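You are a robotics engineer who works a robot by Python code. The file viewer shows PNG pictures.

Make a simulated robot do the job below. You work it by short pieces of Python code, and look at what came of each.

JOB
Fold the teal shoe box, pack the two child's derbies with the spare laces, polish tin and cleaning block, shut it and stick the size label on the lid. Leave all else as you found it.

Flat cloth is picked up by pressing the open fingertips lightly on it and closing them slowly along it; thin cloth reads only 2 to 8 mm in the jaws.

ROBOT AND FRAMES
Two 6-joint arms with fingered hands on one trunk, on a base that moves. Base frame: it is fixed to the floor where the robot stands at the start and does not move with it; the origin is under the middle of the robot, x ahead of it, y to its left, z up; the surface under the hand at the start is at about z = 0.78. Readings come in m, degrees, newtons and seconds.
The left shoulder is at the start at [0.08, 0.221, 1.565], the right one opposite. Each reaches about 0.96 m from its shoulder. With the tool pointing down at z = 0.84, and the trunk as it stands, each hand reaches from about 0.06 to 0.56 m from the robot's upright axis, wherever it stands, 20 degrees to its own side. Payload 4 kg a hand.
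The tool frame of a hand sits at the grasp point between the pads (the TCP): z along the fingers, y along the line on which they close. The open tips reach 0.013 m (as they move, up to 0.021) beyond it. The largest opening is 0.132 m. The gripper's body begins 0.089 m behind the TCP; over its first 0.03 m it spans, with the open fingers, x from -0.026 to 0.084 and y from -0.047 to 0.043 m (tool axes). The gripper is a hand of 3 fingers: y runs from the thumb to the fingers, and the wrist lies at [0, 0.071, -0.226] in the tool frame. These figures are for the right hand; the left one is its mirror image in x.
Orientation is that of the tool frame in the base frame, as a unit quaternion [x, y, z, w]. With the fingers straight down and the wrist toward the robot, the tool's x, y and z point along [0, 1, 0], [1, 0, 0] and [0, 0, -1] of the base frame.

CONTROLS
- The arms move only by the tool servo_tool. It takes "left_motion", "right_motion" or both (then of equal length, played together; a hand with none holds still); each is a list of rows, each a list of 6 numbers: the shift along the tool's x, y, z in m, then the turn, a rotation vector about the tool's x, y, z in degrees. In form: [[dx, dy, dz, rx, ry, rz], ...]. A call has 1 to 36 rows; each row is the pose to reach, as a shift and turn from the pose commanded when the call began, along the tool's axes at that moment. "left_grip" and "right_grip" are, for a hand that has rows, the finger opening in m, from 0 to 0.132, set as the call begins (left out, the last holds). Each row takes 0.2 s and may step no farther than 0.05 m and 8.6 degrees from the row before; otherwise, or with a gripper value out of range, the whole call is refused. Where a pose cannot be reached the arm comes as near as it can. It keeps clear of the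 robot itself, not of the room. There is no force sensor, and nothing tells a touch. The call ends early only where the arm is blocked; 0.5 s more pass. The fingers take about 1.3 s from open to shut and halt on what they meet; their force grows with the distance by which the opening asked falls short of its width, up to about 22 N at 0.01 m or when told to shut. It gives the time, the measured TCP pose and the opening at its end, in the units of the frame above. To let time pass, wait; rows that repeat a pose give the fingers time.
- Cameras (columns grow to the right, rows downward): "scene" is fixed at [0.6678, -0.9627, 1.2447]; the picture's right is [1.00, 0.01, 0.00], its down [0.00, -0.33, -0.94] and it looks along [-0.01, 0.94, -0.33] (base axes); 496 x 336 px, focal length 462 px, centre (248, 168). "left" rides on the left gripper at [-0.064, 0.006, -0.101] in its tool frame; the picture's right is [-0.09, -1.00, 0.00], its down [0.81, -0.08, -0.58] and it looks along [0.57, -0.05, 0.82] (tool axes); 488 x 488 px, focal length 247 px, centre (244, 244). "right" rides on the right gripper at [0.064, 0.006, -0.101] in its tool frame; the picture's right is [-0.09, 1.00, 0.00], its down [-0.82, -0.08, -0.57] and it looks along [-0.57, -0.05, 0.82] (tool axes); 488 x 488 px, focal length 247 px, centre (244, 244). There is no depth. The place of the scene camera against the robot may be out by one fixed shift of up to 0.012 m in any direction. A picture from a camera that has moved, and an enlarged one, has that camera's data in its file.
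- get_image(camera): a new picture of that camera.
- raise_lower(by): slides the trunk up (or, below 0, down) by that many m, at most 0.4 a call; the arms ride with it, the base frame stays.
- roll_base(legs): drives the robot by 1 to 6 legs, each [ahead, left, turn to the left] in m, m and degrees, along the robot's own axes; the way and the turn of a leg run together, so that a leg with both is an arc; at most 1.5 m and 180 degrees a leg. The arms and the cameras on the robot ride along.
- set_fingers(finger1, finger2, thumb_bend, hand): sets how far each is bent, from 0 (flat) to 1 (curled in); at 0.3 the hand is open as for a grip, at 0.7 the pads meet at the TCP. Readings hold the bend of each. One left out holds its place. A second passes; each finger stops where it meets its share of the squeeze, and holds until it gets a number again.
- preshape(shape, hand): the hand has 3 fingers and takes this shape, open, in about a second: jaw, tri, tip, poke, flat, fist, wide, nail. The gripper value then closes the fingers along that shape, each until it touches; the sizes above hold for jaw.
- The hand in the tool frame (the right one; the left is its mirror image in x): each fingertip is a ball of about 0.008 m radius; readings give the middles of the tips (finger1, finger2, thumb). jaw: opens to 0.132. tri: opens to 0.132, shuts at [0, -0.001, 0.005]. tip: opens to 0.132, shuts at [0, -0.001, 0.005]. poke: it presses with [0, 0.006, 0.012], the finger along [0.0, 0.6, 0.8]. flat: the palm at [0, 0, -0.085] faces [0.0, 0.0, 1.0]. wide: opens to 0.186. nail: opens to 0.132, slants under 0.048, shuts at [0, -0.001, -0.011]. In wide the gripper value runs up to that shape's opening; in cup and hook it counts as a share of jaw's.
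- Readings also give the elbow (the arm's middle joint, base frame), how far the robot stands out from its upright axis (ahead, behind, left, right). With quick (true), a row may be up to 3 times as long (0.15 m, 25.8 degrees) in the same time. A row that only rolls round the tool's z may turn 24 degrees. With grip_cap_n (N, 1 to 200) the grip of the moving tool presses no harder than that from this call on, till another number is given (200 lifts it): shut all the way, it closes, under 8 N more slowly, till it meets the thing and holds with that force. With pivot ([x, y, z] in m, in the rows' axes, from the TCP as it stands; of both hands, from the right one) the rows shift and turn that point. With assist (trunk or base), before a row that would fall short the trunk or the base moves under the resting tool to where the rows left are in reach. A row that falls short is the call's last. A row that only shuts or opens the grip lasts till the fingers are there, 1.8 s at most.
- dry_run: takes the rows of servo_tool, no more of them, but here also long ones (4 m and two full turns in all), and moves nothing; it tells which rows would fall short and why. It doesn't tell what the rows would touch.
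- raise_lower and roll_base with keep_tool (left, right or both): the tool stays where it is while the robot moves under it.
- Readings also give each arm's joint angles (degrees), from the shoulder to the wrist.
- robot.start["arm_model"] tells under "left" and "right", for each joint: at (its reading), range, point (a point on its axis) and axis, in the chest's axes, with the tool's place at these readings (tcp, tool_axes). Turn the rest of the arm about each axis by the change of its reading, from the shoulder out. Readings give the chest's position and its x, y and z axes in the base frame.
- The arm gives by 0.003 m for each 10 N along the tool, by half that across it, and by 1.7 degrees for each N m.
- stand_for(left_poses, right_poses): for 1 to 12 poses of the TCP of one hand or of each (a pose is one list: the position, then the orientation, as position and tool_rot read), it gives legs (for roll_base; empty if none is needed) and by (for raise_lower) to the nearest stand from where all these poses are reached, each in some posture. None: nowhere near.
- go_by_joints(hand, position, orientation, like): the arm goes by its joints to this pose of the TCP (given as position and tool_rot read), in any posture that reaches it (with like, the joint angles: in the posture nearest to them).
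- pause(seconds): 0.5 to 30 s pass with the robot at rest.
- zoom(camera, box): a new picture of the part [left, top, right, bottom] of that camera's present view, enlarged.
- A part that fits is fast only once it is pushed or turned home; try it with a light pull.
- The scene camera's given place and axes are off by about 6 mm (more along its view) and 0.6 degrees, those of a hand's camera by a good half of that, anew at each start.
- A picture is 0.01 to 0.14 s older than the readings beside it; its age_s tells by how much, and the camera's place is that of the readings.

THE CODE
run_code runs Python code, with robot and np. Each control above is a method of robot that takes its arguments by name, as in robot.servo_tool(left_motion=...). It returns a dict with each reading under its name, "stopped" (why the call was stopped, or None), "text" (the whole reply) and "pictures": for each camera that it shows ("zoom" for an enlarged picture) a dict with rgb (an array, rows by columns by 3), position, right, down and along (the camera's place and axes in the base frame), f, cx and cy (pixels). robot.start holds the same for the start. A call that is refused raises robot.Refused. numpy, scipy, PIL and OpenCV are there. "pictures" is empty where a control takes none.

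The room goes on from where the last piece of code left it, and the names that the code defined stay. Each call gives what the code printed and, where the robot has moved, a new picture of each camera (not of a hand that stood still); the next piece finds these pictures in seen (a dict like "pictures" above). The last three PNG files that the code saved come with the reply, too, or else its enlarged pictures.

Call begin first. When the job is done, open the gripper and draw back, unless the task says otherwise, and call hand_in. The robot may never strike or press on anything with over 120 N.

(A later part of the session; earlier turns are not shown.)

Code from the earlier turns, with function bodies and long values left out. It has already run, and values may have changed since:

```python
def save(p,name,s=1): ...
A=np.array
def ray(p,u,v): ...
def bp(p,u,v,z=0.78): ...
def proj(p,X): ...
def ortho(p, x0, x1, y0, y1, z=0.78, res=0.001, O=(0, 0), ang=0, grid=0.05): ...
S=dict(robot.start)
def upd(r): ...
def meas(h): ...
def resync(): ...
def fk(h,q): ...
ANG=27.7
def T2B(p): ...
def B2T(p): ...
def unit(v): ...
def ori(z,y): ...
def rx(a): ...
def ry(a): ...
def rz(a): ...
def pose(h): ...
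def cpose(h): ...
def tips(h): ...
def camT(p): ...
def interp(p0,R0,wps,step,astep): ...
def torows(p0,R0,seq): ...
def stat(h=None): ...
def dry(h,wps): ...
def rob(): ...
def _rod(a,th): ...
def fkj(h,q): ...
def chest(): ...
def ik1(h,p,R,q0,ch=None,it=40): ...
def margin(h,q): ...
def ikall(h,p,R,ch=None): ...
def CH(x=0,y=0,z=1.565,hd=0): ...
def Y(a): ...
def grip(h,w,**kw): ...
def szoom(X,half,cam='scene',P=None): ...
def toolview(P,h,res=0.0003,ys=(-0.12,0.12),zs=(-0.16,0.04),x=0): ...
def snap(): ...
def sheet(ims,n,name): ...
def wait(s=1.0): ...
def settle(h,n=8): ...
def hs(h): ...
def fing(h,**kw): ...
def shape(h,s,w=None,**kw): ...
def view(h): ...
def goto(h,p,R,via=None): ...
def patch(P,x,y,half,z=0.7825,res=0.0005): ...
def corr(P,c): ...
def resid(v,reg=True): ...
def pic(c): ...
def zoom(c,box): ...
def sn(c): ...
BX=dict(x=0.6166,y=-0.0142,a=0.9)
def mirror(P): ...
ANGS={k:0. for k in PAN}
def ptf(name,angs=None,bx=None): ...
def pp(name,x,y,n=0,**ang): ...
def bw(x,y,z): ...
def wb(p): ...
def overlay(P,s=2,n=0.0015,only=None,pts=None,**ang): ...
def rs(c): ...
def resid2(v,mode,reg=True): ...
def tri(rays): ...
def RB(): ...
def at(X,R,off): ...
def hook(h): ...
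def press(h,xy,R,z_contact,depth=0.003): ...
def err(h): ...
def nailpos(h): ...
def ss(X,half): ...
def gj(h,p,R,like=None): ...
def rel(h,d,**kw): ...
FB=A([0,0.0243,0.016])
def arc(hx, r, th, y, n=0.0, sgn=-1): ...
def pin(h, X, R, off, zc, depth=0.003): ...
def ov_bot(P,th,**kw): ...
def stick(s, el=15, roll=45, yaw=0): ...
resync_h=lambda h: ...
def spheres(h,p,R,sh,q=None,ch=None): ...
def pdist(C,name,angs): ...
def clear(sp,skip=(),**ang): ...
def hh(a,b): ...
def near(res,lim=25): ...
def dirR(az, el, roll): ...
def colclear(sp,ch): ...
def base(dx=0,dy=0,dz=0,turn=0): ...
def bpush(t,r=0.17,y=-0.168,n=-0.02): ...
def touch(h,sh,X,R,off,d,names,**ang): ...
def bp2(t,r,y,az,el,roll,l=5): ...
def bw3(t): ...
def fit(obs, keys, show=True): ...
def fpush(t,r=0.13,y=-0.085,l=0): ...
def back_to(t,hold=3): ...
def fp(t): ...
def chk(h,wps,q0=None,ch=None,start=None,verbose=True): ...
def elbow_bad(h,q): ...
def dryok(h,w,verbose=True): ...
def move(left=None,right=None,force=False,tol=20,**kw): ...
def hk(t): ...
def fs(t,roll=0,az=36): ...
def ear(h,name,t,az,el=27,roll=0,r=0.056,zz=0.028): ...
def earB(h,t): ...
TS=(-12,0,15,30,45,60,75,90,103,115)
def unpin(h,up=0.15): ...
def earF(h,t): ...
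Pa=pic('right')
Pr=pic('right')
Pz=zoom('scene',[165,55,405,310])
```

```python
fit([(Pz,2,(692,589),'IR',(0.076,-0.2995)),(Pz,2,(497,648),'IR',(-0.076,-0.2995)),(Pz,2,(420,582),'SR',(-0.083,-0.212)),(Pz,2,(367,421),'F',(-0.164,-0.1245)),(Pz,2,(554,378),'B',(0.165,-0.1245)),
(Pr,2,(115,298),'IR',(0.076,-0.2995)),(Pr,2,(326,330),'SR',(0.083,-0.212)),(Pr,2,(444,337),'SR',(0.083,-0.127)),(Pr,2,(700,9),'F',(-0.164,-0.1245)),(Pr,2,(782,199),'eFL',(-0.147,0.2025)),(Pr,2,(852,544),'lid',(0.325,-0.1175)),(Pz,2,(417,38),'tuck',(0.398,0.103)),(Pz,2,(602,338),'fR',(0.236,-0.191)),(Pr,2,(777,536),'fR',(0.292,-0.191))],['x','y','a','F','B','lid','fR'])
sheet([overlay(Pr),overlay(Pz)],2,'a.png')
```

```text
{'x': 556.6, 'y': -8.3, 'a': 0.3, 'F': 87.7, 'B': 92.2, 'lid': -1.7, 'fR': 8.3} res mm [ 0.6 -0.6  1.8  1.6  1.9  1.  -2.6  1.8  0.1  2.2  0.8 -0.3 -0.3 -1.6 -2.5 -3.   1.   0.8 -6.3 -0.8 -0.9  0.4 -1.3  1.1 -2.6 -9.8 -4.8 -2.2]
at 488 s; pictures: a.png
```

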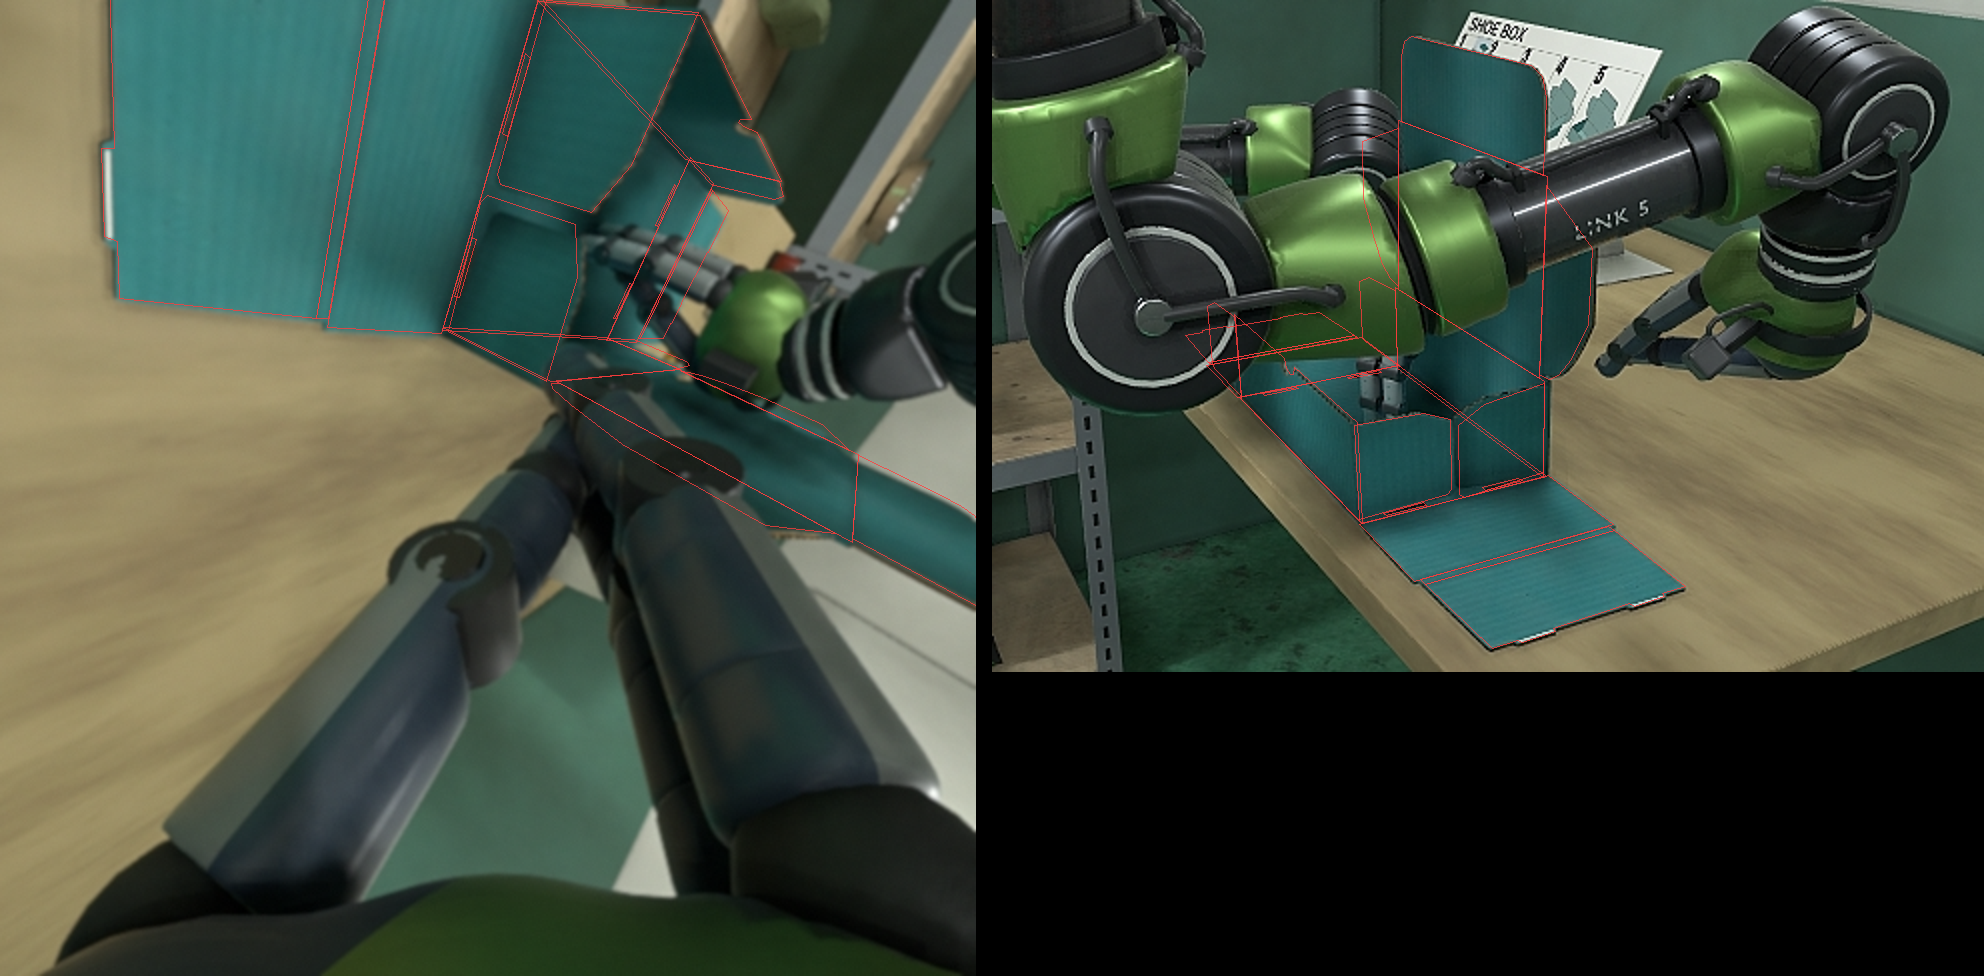

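```python
ANGS.update(B=91.5,lid=-1,fR=6,eBR=96)
move(right=[at(bw(0.0,-0.3,0.17),dirR(80,40,20),FB),at([0.52,-0.4,0.96],dirR(60,40,20),FB)])
unpin('left',0.13)
shape('left','jaw',0.05)
Rg=RB()*Y(-172)
g0=bw(-0.083,0.045,0.05)
print(near(clear(spheres('left',g0,Rg,'half')),30))
move(left=[(g0+A([0,0,0.08]),Rg)])
overlay(pic('left')).save('a.png')
chk('left',[(g0,Rg),(g0+A([-0.05,-0.09,0]),Rg)])
```

```text
right p [ 0.5114 -0.4261  0.9529] err mm [-2.4  1.4  0.1] deg 0.1 z [ 0.38  0.67 -0.64] y [0.   0.69 0.72] w 0.0002 q [42.5, -11.9, 0.0, 122.4, 14.2, -99.9, -113.2]
left [[-0.0123, 0.0336, 0.006], [0.012, 0.0326, 0.0058], [-0.0003, -0.0336, 0.0045]] [0.55, 0.55, 0.55] 0.049
{'tip': (26, 'F'), 'thumb': (29, 'F')}
left p [0.475  0.0373 0.9105] err mm [1.6 1.  0.5] deg 0.4 z [ 0.    0.01 -1.  ] y [-0.99 -0.15 -0.  ] w 0.049 q [-24.2, -25.2, 0.0, 130.0, -21.8, -70.7, -146.8]
left ok margin 21 [ -50.  -23.    0.  115.  -35.  -72. -117.]
at 498 s; pictures: scene, right, left, a.png
```

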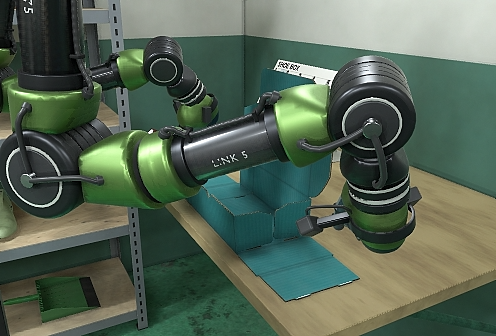

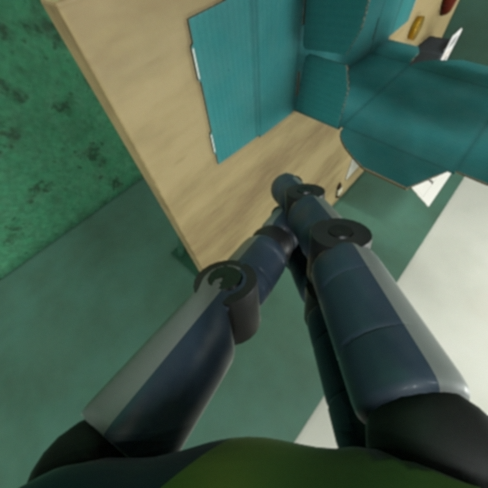

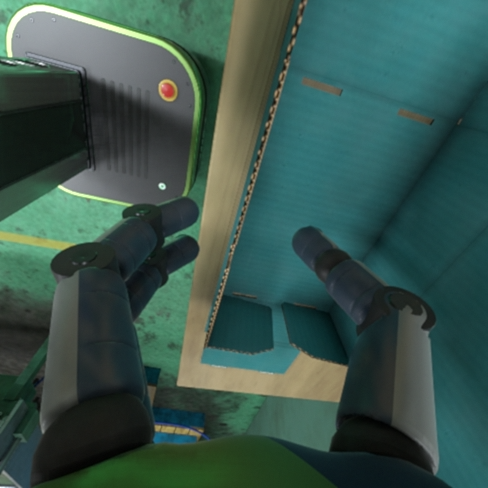

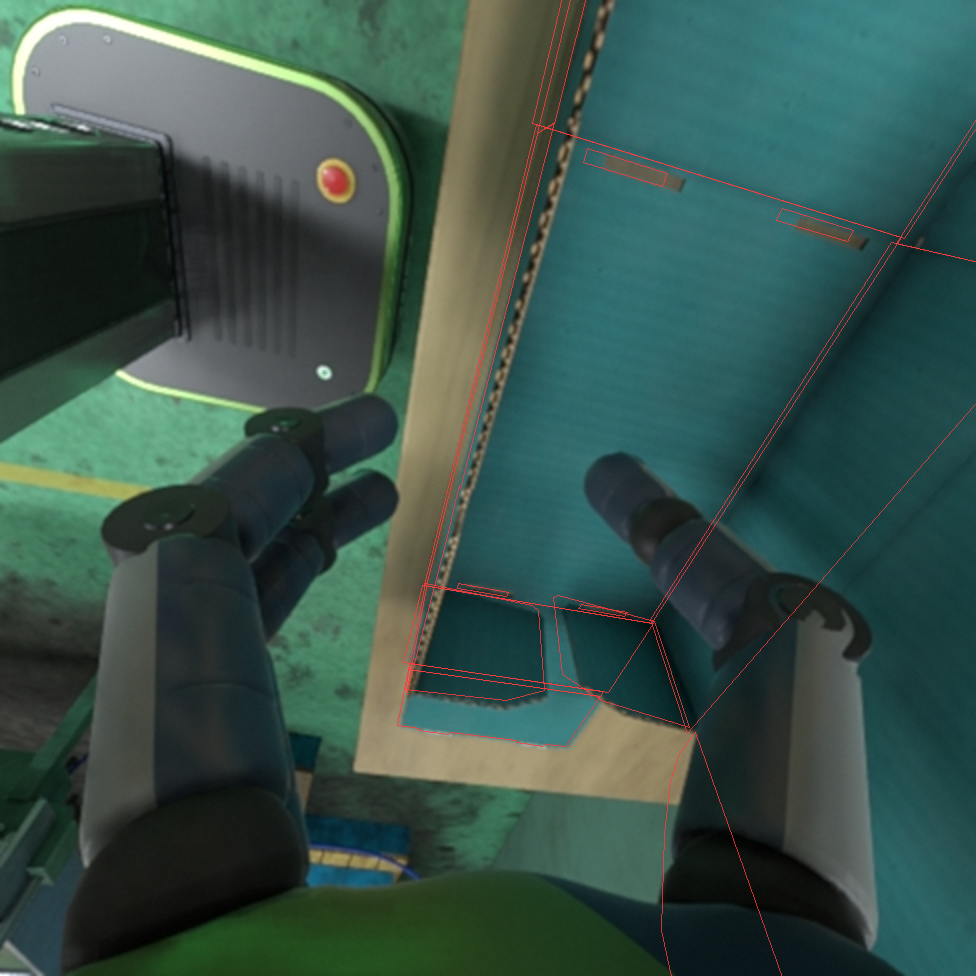

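```python
Pl=sn('left')
def ptop(xy): return xy
fit([(Pl,2,(645,173),'bot',(-0.043,0.1222)),(Pl,2,(832,232),'bot',(0.043,0.1222)),(Pl,2,(400,725),'IR',(-0.076,-0.2995)),(Pl,2,(568,746),'IR',(0.076,-0.2995)),(Pz,2,(692,589),'IR',(0.076,-0.2995)),(Pz,2,(497,648),'IR',(-0.076,-0.2995))],['x','y','a'])
def slide(h,gy,x,y,a):
    Rg=RB()*Y(180); g0=bw(-0.0825,gy,0.045)
    move(**{h:[(g0+A([0,0,0.06]),Rg),(g0,Rg)]},step=0.02,quiet=True)
    grip(h,0.0,grip_cap_n=10); hs(h)
    BX.update(x=x,y=y,a=a); Rg=RB()*Y(180); g1=bw(-0.0825,gy,0.045)
    move(**{h:(g1,Rg)},step=0.01,astep=2,track=True)
    grip(h,0.05,grip_cap_n=200); wait(0.5)
    move(**{h:(g1+A([0,0,0.09]),Rg)},quiet=True)
Rg=RB()*Y(180); chk('left',[(bw(-0.0825,0.03,0.11),Rg),(bw(-0.0825,0.03,0.045),Rg),(A([0.4225,-0.07,0.825]),Y(180))])
```

```text
{'x': 563.0, 'y': -7.7, 'a': -0.8} res mm [ 0.4 -1.1 -0.4 -0.3 -0.7 -1.7 -1.7 -0.3  1.8 -0.5  1.6  0.2]
left ok margin 16 [ -51.  -23.    0.  114.  -33.  -67. -123.]
at 498 s; pictures: none, as the robot has not moved
```

```python
slide('left',0.03,0.507,-0.10,0)
sheet([overlay(pic('left')),overlay(pic('right'))],2,'a.png')
```

```text
left [[-0.0122, 0.0069, 0.0053], [0.012, 0.0075, 0.0052], [-0.0004, -0.0086, 0.0022]] [0.7, 0.7, 0.71] 0.0001
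left p [ 0.4216 -0.0706  0.8238] err mm [-2.9 -0.6 -1.2] deg 0.4 z [-0.01 -0.   -1.  ] y [-1.   -0.    0.01] w 0.0001 q [-51.9, -22.7, 0.0, 114.2, -32.8, -68.0, -121.8]
at 507 s; pictures: scene, left, a.png
```

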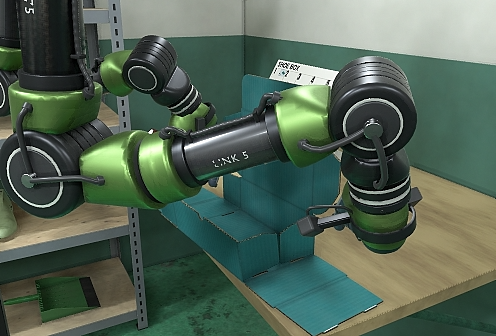

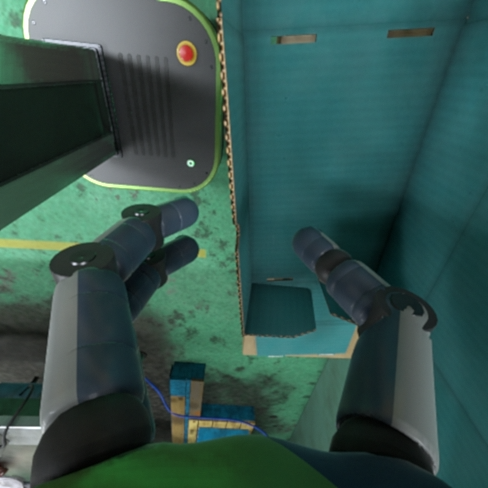

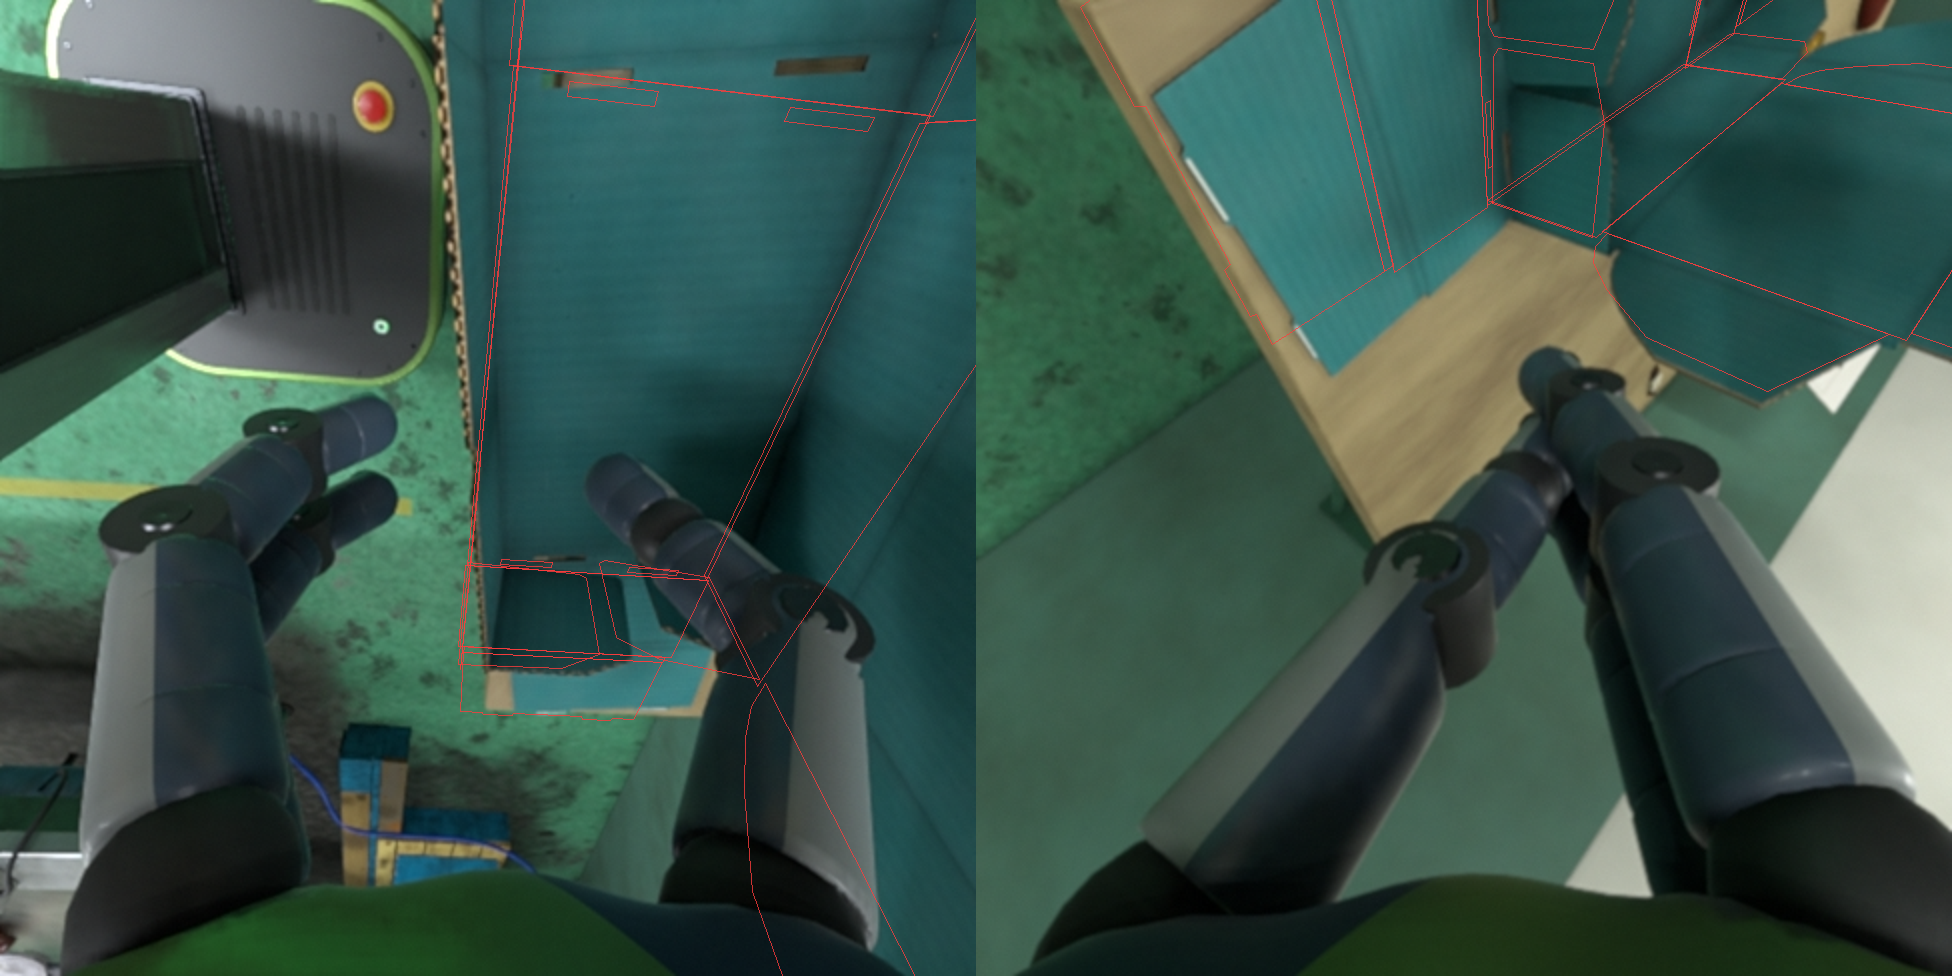

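```python
Pl=sn('left'); Pr=pic('right'); Pz=zoom('scene',[145,60,420,336])
fit([(Pl,2,(822,66),'bot',(0.043,0.1222)),(Pl,2,(588,79),'bot',(-0.043,0.1222)),(Pr,2,(180,96),'IR',(-0.076,-0.2995)),(Pr,2,(357,376),'IR',(0.076,-0.2995)),(Pr,2,(531,221),'SR',(0.083,-0.127))],['x','y','a'])
sheet([overlay(Pl),overlay(Pr)],2,'a.png'); overlay(Pz).save('b.png')
```

```text
{'x': 512.5, 'y': -88.7, 'a': 7.4} res mm [-0.7 -0.7  0.3 -1.2 -1.4  0.4 -0.9  0.8  1.   0.8]
at 507 s; pictures: a.png, b.png
```

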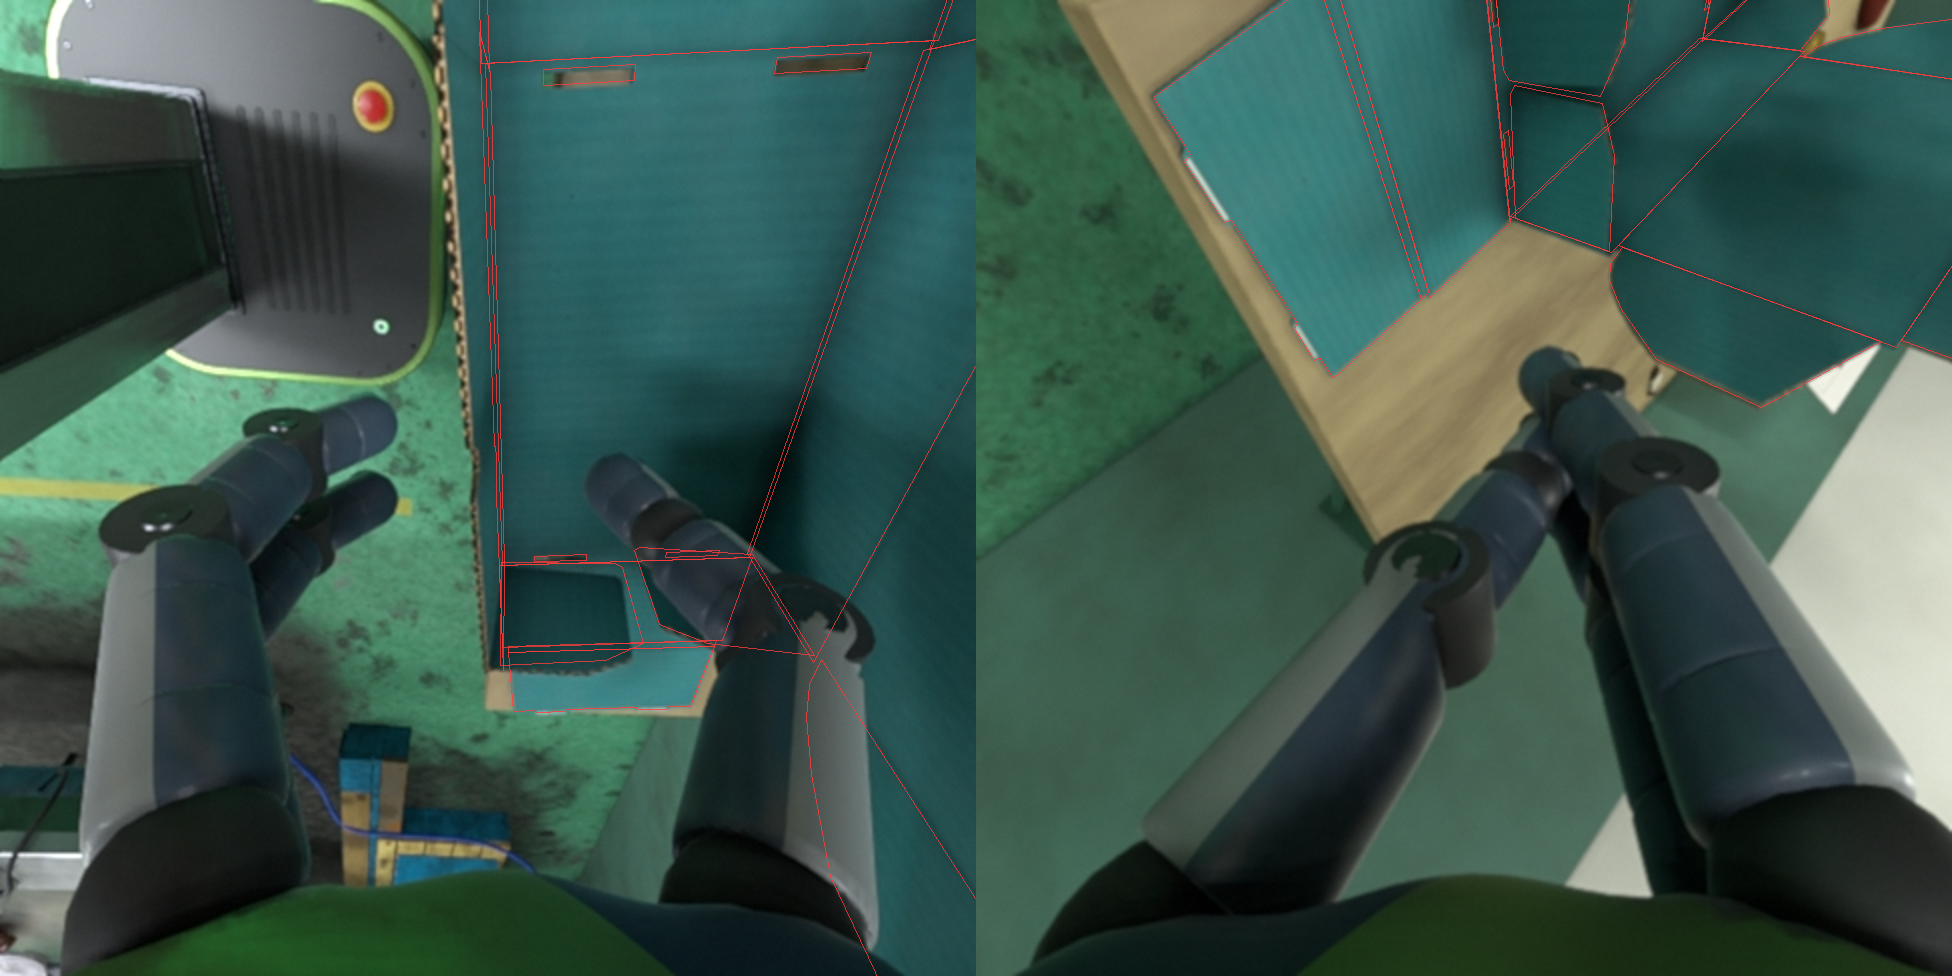

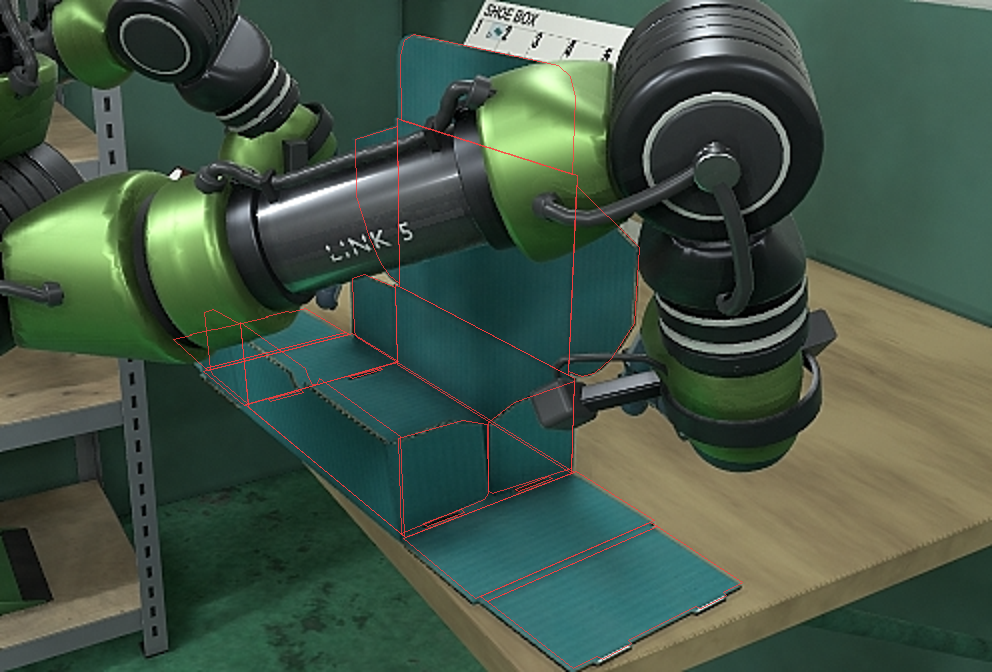

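```python
ANGS.update(F=82)
def CHB(xb,yb,cz,hd=0):
    p=bw(xb,yb,0); return CH(p[0],p[1],cz,BX['a']+hd)
def stand(xb,yb,cz,hd=0):
    p=bw(xb,yb,0); x,y,h_=S['robot x, y, heading']; cur=B2T([x,y,0]); h_-=ANG
    d=rz(-h_).apply(p-cur); legs=[]
    turn=BX['a']+hd-h_
    if np.hypot(d[0],d[1])>0.004: legs.append([float(d[0]),float(d[1]),0])
    if abs(turn)>0.7: legs.append([0,0,float(turn)])
    dz=cz-S['chest position'][2]
    if dz>0.005: r=upd(robot.raise_lower(by=float(dz))); print(r['stopped'])
    if legs: r=upd(robot.roll_base(legs=legs)); print(r['stopped'])
    if dz<-0.005: r=upd(robot.raise_lower(by=float(dz))); print(r['stopped'])
    resync(); rob()
def sw(h,t,x,az,el,roll=0,r=0.15,names=None,**ang):
    # push the outer face of the side panel at radius r from the side crease
    s=1 if h=='left' else -1; n_='L' if s==1 else 'R'; ang={'S'+n_:t,**ang}
    R_=dirR(-s*az,el,-s*roll); X=pp('I'+n_,x,s*(0.127+r),0,**ang); n=ptf('I'+n_,{**ANGS,**ang})[0][:,2]
    return touch(h,'flat',X,R_,FB,n,['I'+n_,'S'+n_],**ang)
def liftpath(h):
    s=1 if h=='left' else -1
    return [at(bw(-0.12,s*0.29,-0.016),dirR(-s*40,5,0),FB),at(bw(-0.058,s*0.275,-0.016),dirR(-s*40,5,0),FB),sw(h,3,-0.058,40,5),sw(h,10,-0.055,42,5),sw(h,20,-0.04,50,8),sw(h,35,-0.015,65,12),sw(h,50,0,78,15),sw(h,70,0,85,18),sw(h,88,0,85,20)]
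Rpin=RB()*Y(150)
for st_ in((-0.43,0.16,1.44),(-0.44,0.2,1.44),(-0.46,0.22,1.45)):
    ch=CHB(*st_); print(st_)
    print(' pin',np.round(ik1('right',*at(bw(0,0,0.011),Rpin,FB),[-24,-5,0,96,-34,-70,-118],ch)[0]))
    w=[earF('left',t) for t in TS]+[at(bw(0.0,0.235,0.06),dirR(-90,35,0),FB),at(bw(0.12,0.24,0.04),dirR(-98,27,0),FB)]+[earB('left',t) for t in TS]
    q0=ik1('left',*w[0],[14,-17,0,95,22,-84,-107],ch)[0]; chk('left',w[1:],q0=q0,start=w[0],ch=ch)
    w=liftpath('left')
    for q0 in ikall('left',*w[0],ch): print('  ',np.round(q0),end=' '); chk('left',w[1:],q0=q0,start=w[0],ch=ch)
```

```text
(-0.43, 0.16, 1.44)
 pin [ -15.   -9.    0.  100.  -31.  -64. -128.]
left ok margin 25 [-11.   4.   0.  73.  24. -75. -87.]
   [  51.  -28.    0.   75.   53.  -62. -124.] left ok margin 24 [ -5.  -7.   0. 102.  30. -90. -79.]
   [  51.  -28.    0.   75. -127.   62.   56.] left ok margin 14 [  -5.   -7.    0.  102. -150.   90.  101.]
(-0.44, 0.2, 1.44)
 pin [  -8.   -8.    0.   99.  -27.  -61. -135.]
left ok margin 27 [-16.   7.   0.  70.  24. -73. -82.]
   [  20.  -30.    0.   76.   67.  -42. -111.] left ok margin 27 [-11.  -5.   0. 100.  29. -87. -73.]
   [  20.  -30.    0.   76. -113.   42.   69.] left ok margin 13 [ -11.   -5.    0.  100. -151.   87.  107.]
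(-0.46, 0.22, 1.45)
 pin [  -4.   -6.    0.   95.  -25.  -57. -138.]
left FAIL wp 11 at [0.6035 0.1463 0.7992] q [  -6.   42.    0.   12.   27.  -59. -109.] jump 10 
   [   2.  -27.    0.   72.   74.  -29. -104.] left ok margin 31 [-13.  -1.   0.  94.  29. -84. -72.]
   [   2.  -27.    0.   72. -106.   29.   76.] left ok margin 13 [ -13.   -1.    0.   94. -151.   84.  108.]
at 507 s; pictures: none, as the robot has not moved
```

```python
rel('left',[-0.0,0.05,0.05],quiet=True)
stand(-0.44,0.205,1.44)
shape('left','jaw',0.06); shape('left','flat'); shape('right','jaw',0.06); shape('right','flat')
stat()
wr=[at(bw(-0.03,-0.05,0.17),RB()*ry(-10)*Y(120),FB),at(bw(0.0,-0.0,0.12),Rpin,FB)]
wl=[at(bw(-0.09,0.22,0.17),dirR(-70,50,0),FB),at(bw(-0.1,0.2,0.12),dirR(-88,27,0),FB)]
chk('right',wr); chk('left',wl)
print([near(clear(spheres('right',*x,'flat')),30) for x in interp(*pose('right'),wr,0.05,15)])
print([near(clear(spheres('left',*x,'flat')),30) for x in interp(*pose('left'),wl,0.05,15)])
```

```text
None
robot T [0.0485 0.052 ] 7.400000000000002 chest z 1.4387
left [[-0.0116, 0.0383, 0.0052], [0.0116, 0.0384, 0.0055], [-0.0002, -0.0389, 0.0039]] [0.52, 0.52, 0.52] 0.0596
left [[-0.0117, 0.0253, 0.0164], [0.0115, 0.0261, 0.0166], [-0.0003, 0.0233, 0.0007]] [0.56, 0.56, 0.0] 0.0
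right [[0.0126, 0.0364, 0.0055], [-0.0122, 0.0362, 0.005], [0.0002, -0.039, 0.0045]] [0.52, 0.52, 0.52] 0.0589
right [[0.0119, 0.0239, 0.0155], [-0.0118, 0.0218, 0.0169], [0.0001, 0.021, 0.0024]] [0.55, 0.57, 0.0] 0.0
left p [0.3328 0.1809 0.9665] err mm [0.1 2.  0.5] deg 0.0 z [ 0.01  0.   -1.  ] y [-0.99 -0.12 -0.01] w 0.0 q [-42.6, -26.3, 0.0, 140.5, -25.9, -82.8, -142.1]
right p [ 0.4688 -0.213   0.9531] err mm [ 0.6 -0.8  1.5] deg 0.2 z [ 0.29  0.71 -0.64] y [-0.08  0.69  0.72] w 0.0 q [42.5, -11.8, 0.0, 122.4, 14.1, -100.2, -113.2]
right ok margin 16 [  -8.   -7.    0.  117.  -24.  -77. -144.]
left ok margin 3 [ -6. -19.   0. 112.  23. -89. -81.]
[{}, {}, {}, {}, {}, {}, {}, {'thumb': (19, 'lid'), 'palm': (10, 'tuck'), 'cuff': (15, 'tuck')}]
[{}, {}, {}, {}, {}, {}, {}, {}, {}, {}]
at 524 s; pictures: scene, right, left
```

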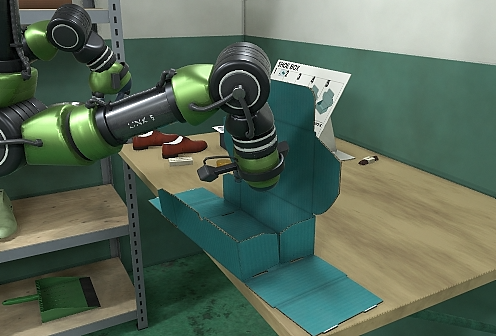

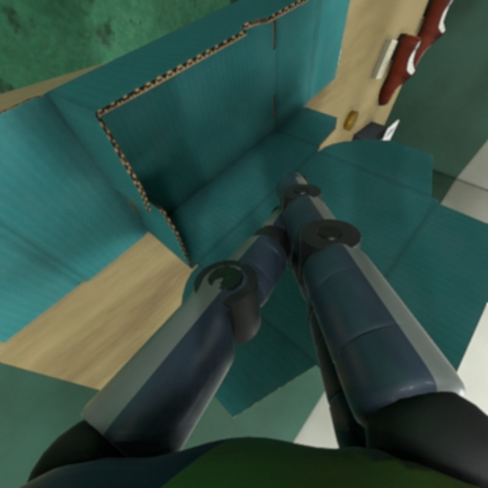

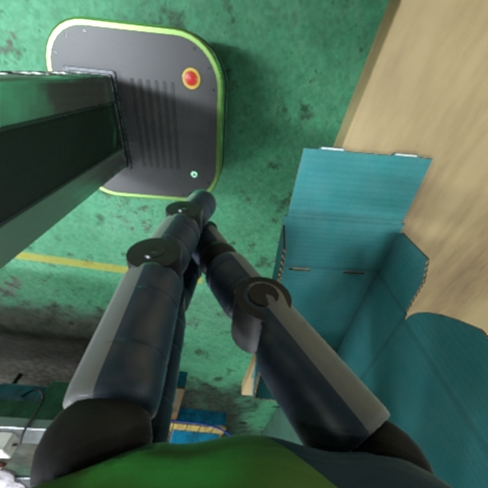

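```python
wr=[at(bw(-0.04,-0.05,0.17),RB()*ry(-10)*Y(120),FB),at(bw(-0.02,0.03,0.13),Rpin,FB),at(bw(-0.008,0.03,0.05),Rpin,FB)]
wl=[at(bw(-0.08,0.24,0.15),dirR(-70,50,0),FB),at(bw(-0.1,0.2,0.12),dirR(-88,27,0),FB)]
move(left=wl); move(right=wr)
pin('right',bw(-0.008,0.03,0),Rpin,FB,0.791,0.007)
overlay(pic('left')).save('a.png')
```

```text
left p [0.3833 0.1211 0.8852] err mm [ 0.  -0.5 -0.4] deg 0.3 z [ 0.15 -0.88 -0.46] y [ 0.08 -0.45  0.89] w 0.0 q [-6.5, -19.5, 0.0, 112.3, 22.7, -89.2, -80.7]
right p [ 0.5226 -0.0696  0.8457] err mm [-0.5 -0.2 -0.3] deg 0.1 z [-0.  0. -1.] y [-0.92  0.38  0.  ] w 0.0 q [-13.1, -9.4, 0.0, 107.2, -27.9, -68.7, -133.6]
right pin err [0.5 3.  6.6] [0.7911 0.7897 0.8033]
at 535 s; pictures: scene, right, left, a.png
```

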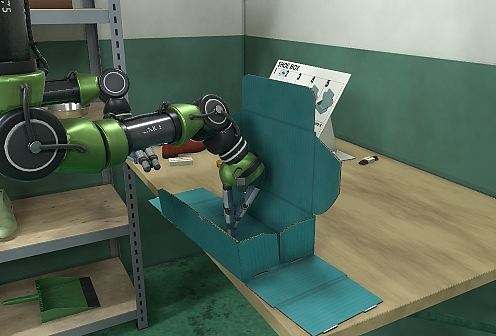

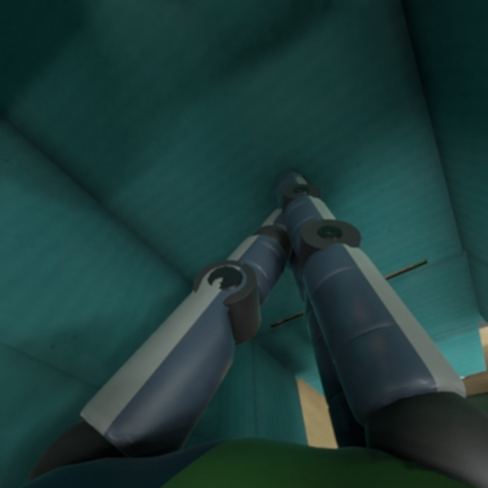

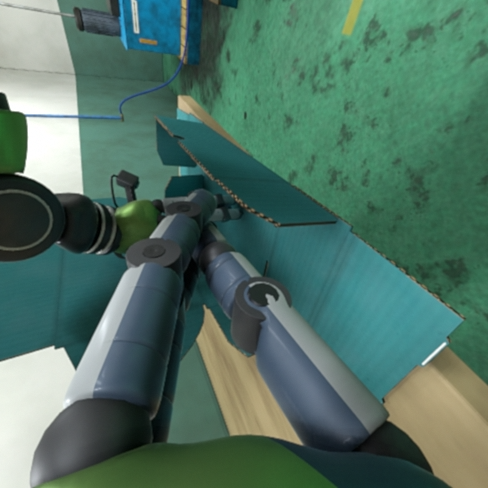

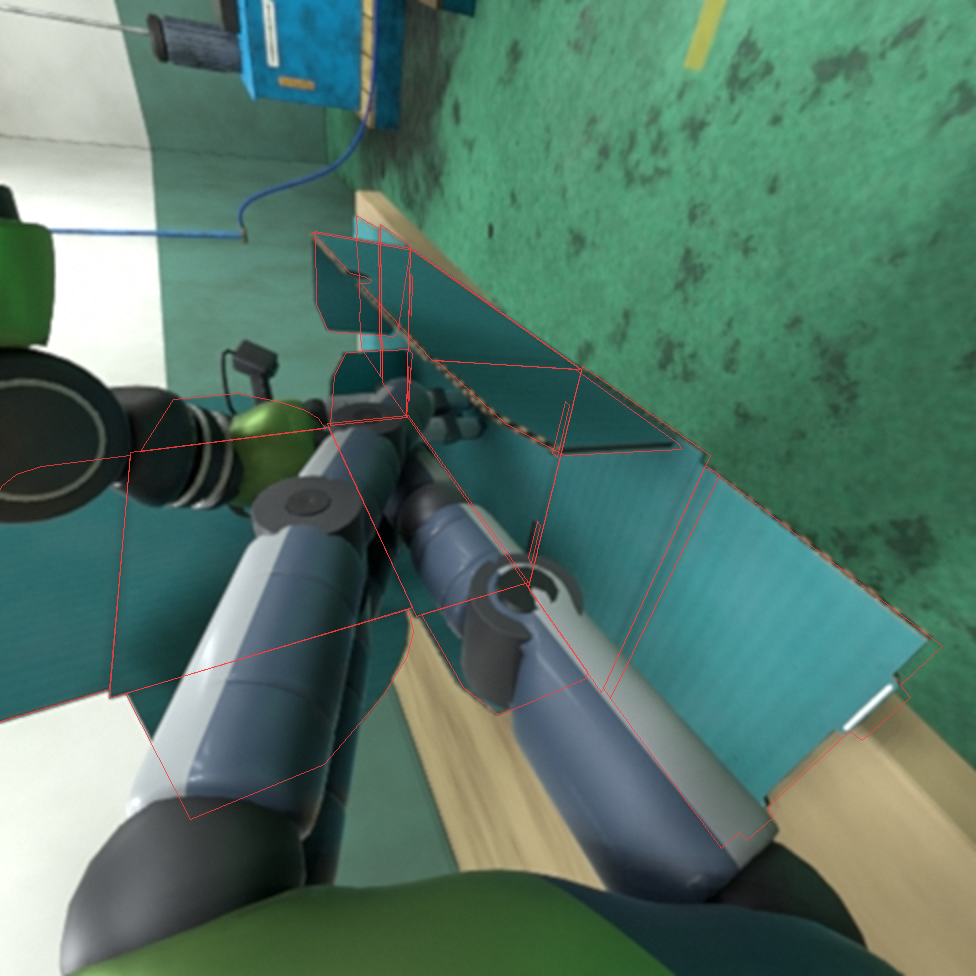

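```python
def fw(t):
    R_=dirR(-70,27,0); X=pp('F',-0.0815-0.06,0.095,0,F=t); n=ptf('F',{**ANGS,'F':t})[0][:,2]
    return touch('left','flat',X,R_,FB,n,['F','eFL'],F=t)
BX['y']-=0.0015
move(left=[at(bw(-0.13,0.16,0.11),dirR(-80,27,0),FB),fw(70)],quiet=True)
move(left=[fw(82),fw(88),fw(94)],step=0.006,quiet=True); wait(3)
move(left=[fw(75),at(bw(-0.12,0.185,0.035),dirR(-88,27,0),FB)],step=0.02,quiet=True)
ANGS.update(F=88); Pa=pic('left')
move(left=[earF('left',t) for t in TS[1:]],step=0.008,astep=4); wait(4)
move(left=[earF('left',100),earF('left',80),at(bw(-0.02,0.19,0.035),dirR(-88,27,0),FB),at(bw(0.0,0.235,0.06),dirR(-90,35,0),FB)],step=0.02)
sheet([overlay(Pa),overlay(pic('left'),eFL=89)],2,'a.png')
```

```text
left p [0.4672 0.0454 0.7965] err mm [-0.8  1.4 -0.6] deg 0.4 z [ 0.15 -0.88 -0.45] y [ 0.07 -0.44  0.89] w 0.0 q [-19.5, -3.4, 0.0, 82.5, 22.6, -71.4, -73.8]
left p [0.4773 0.1692 0.8293] err mm [-1.2 -0.5  0. ] deg 0.3 z [ 0.1  -0.81 -0.58] y [ 0.07 -0.57  0.82] w 0.0 q [-2.9, -2.9, 0.0, 91.6, 14.8, -88.1, -87.5]
at 557 s; pictures: scene, left, a.png
```

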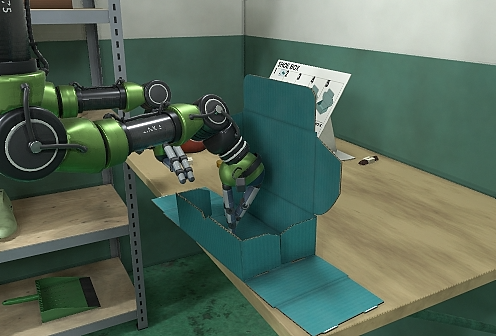

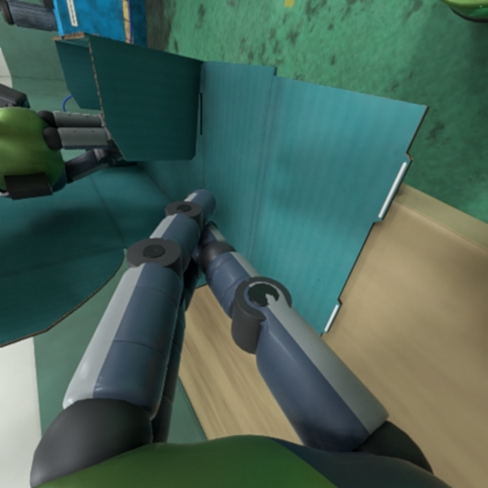

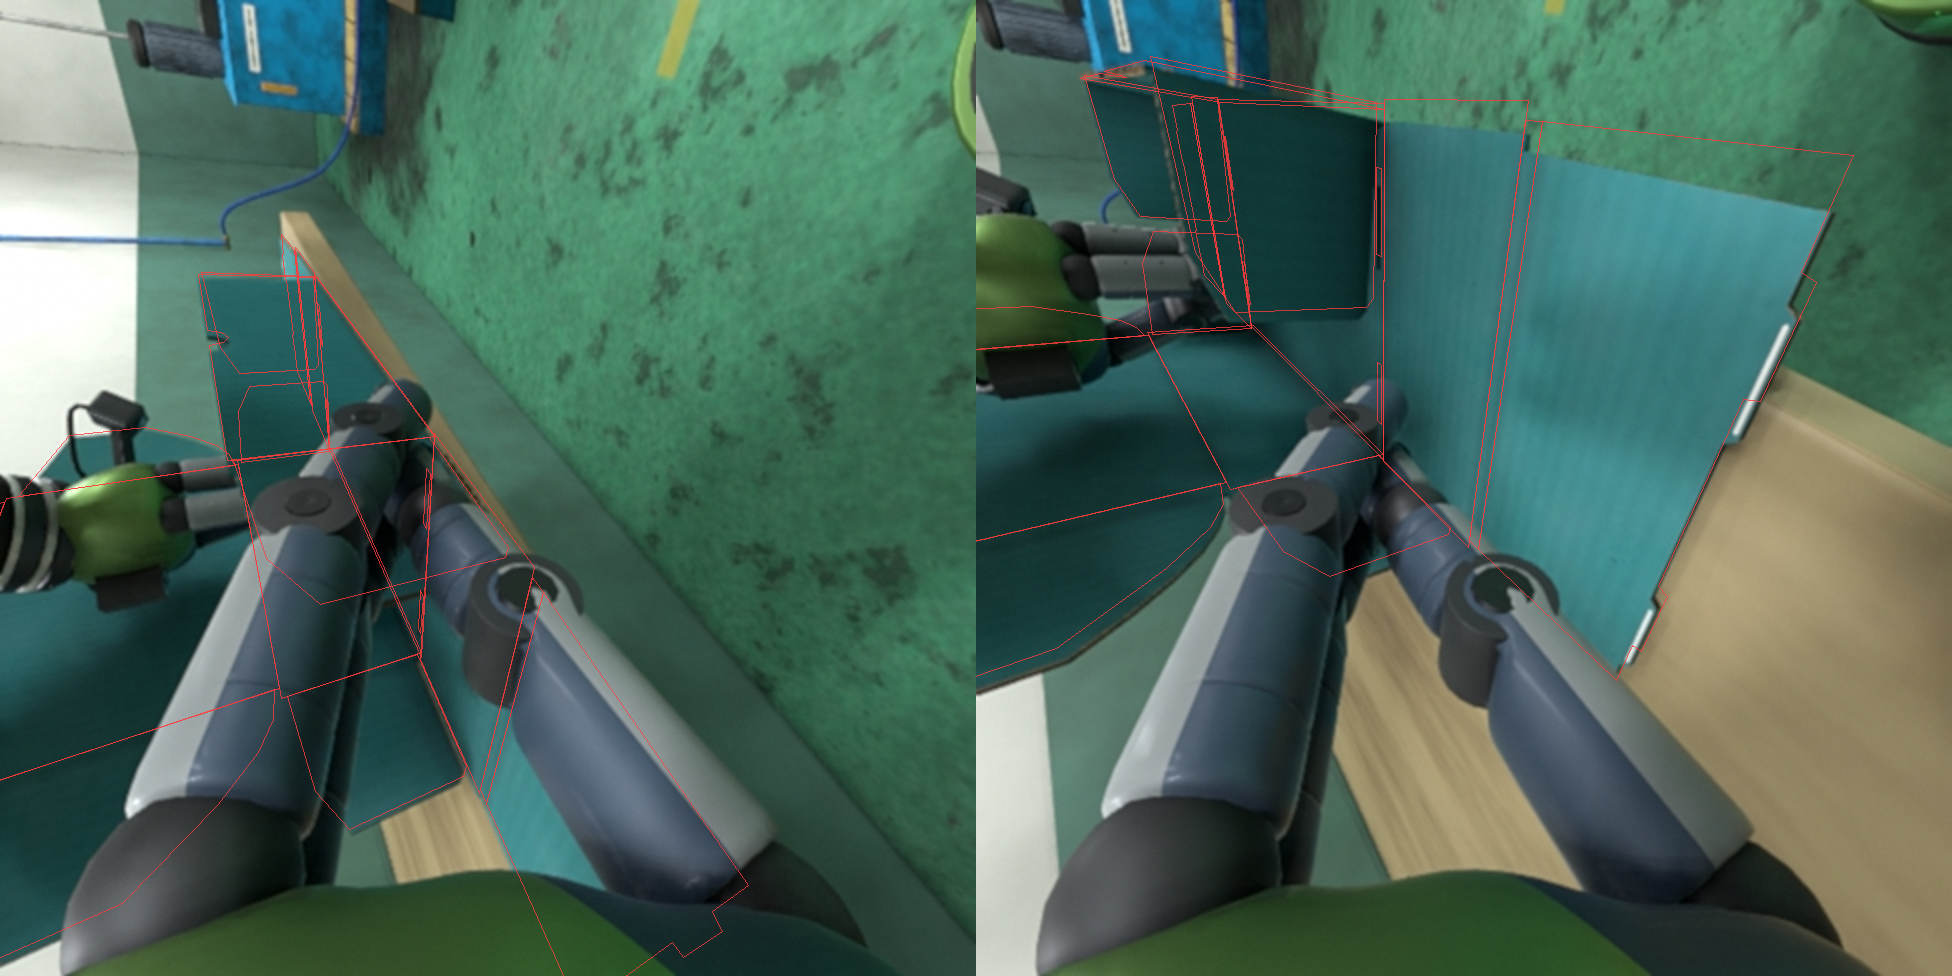

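```python
ANGS.update(eFL=88); Pl=sn('left'); Pz=zoom('scene',[145,60,420,336])
fit([(Pl,2,(855,212),'IL',(-0.076,0.2995)),(Pl,2,(552,134),'SL',(-0.083,0.212)),(Pl,2,(406,122),'SL',(-0.083,0.127)),(Pl,2,(112,80),'F',(-0.164,-0.1245)),(Pl,2,(178,68),'F',(-0.164,0.1245)),(Pl,2,(95,660),'fL',(0.236,0.191))],['x','y','a','F'])
move(left=[at(bw(0.12,0.24,0.04),dirR(-98,27,0),FB),at(bw(0.118,0.185,0.032),dirR(-100,27,0),FB)])
move(left=[earB('left',t) for t in(0,15,30,45,60,75,90,100,110)],step=0.008,astep=4); wait(4)
Pa=pic('left')
move(left=[earB('left',100),earB('left',80),at(bw(0.025,0.19,0.035),dirR(-92,27,0),FB),at(bw(0.01,0.245,0.09),dirR(-90,35,0),FB)],step=0.02)
Pl=pic('left'); Pz=zoom('scene',[145,60,420,336])
ANGS.update(eBL=88); sheet([overlay(Pl),overlay(Pz)],2,'a.png')
```

```text
{'x': 519.6, 'y': -90.3, 'a': 7.3, 'F': 85.2} res mm [-0.4 -0.7 -0.6  0.3  2.   0.5 -3.8  0.5 -2.2  0.5 -1.5  1. ]
left p [0.6133 0.1307 0.8002] err mm [-1.2 -2.6  2.6] deg 0.5 z [-0.05 -0.89 -0.46] y [-0.03 -0.45  0.89] w 0.0 q [-5.6, 30.4, 0.0, 36.4, 24.2, -70.5, -103.7]
left p [0.5271 0.0567 0.7906] err mm [ 0.9  2.2 -3. ] deg 0.2 z [ 0.07 -0.89 -0.45] y [ 0.04 -0.45  0.89] w 0.0 q [-15.5, 8.7, 0.0, 67.6, 23.5, -72.3, -83.2]
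left p [0.4958 0.1808 0.8611] err mm [ 0.7 -0.   1.8] deg 0.3 z [ 0.11 -0.81 -0.57] y [ 0.07 -0.57  0.82] w 0.0 q [-1.3, -0.5, 0.0, 94.2, 15.0, -93.0, -87.8]
at 572 s; pictures: scene, left, a.png
```

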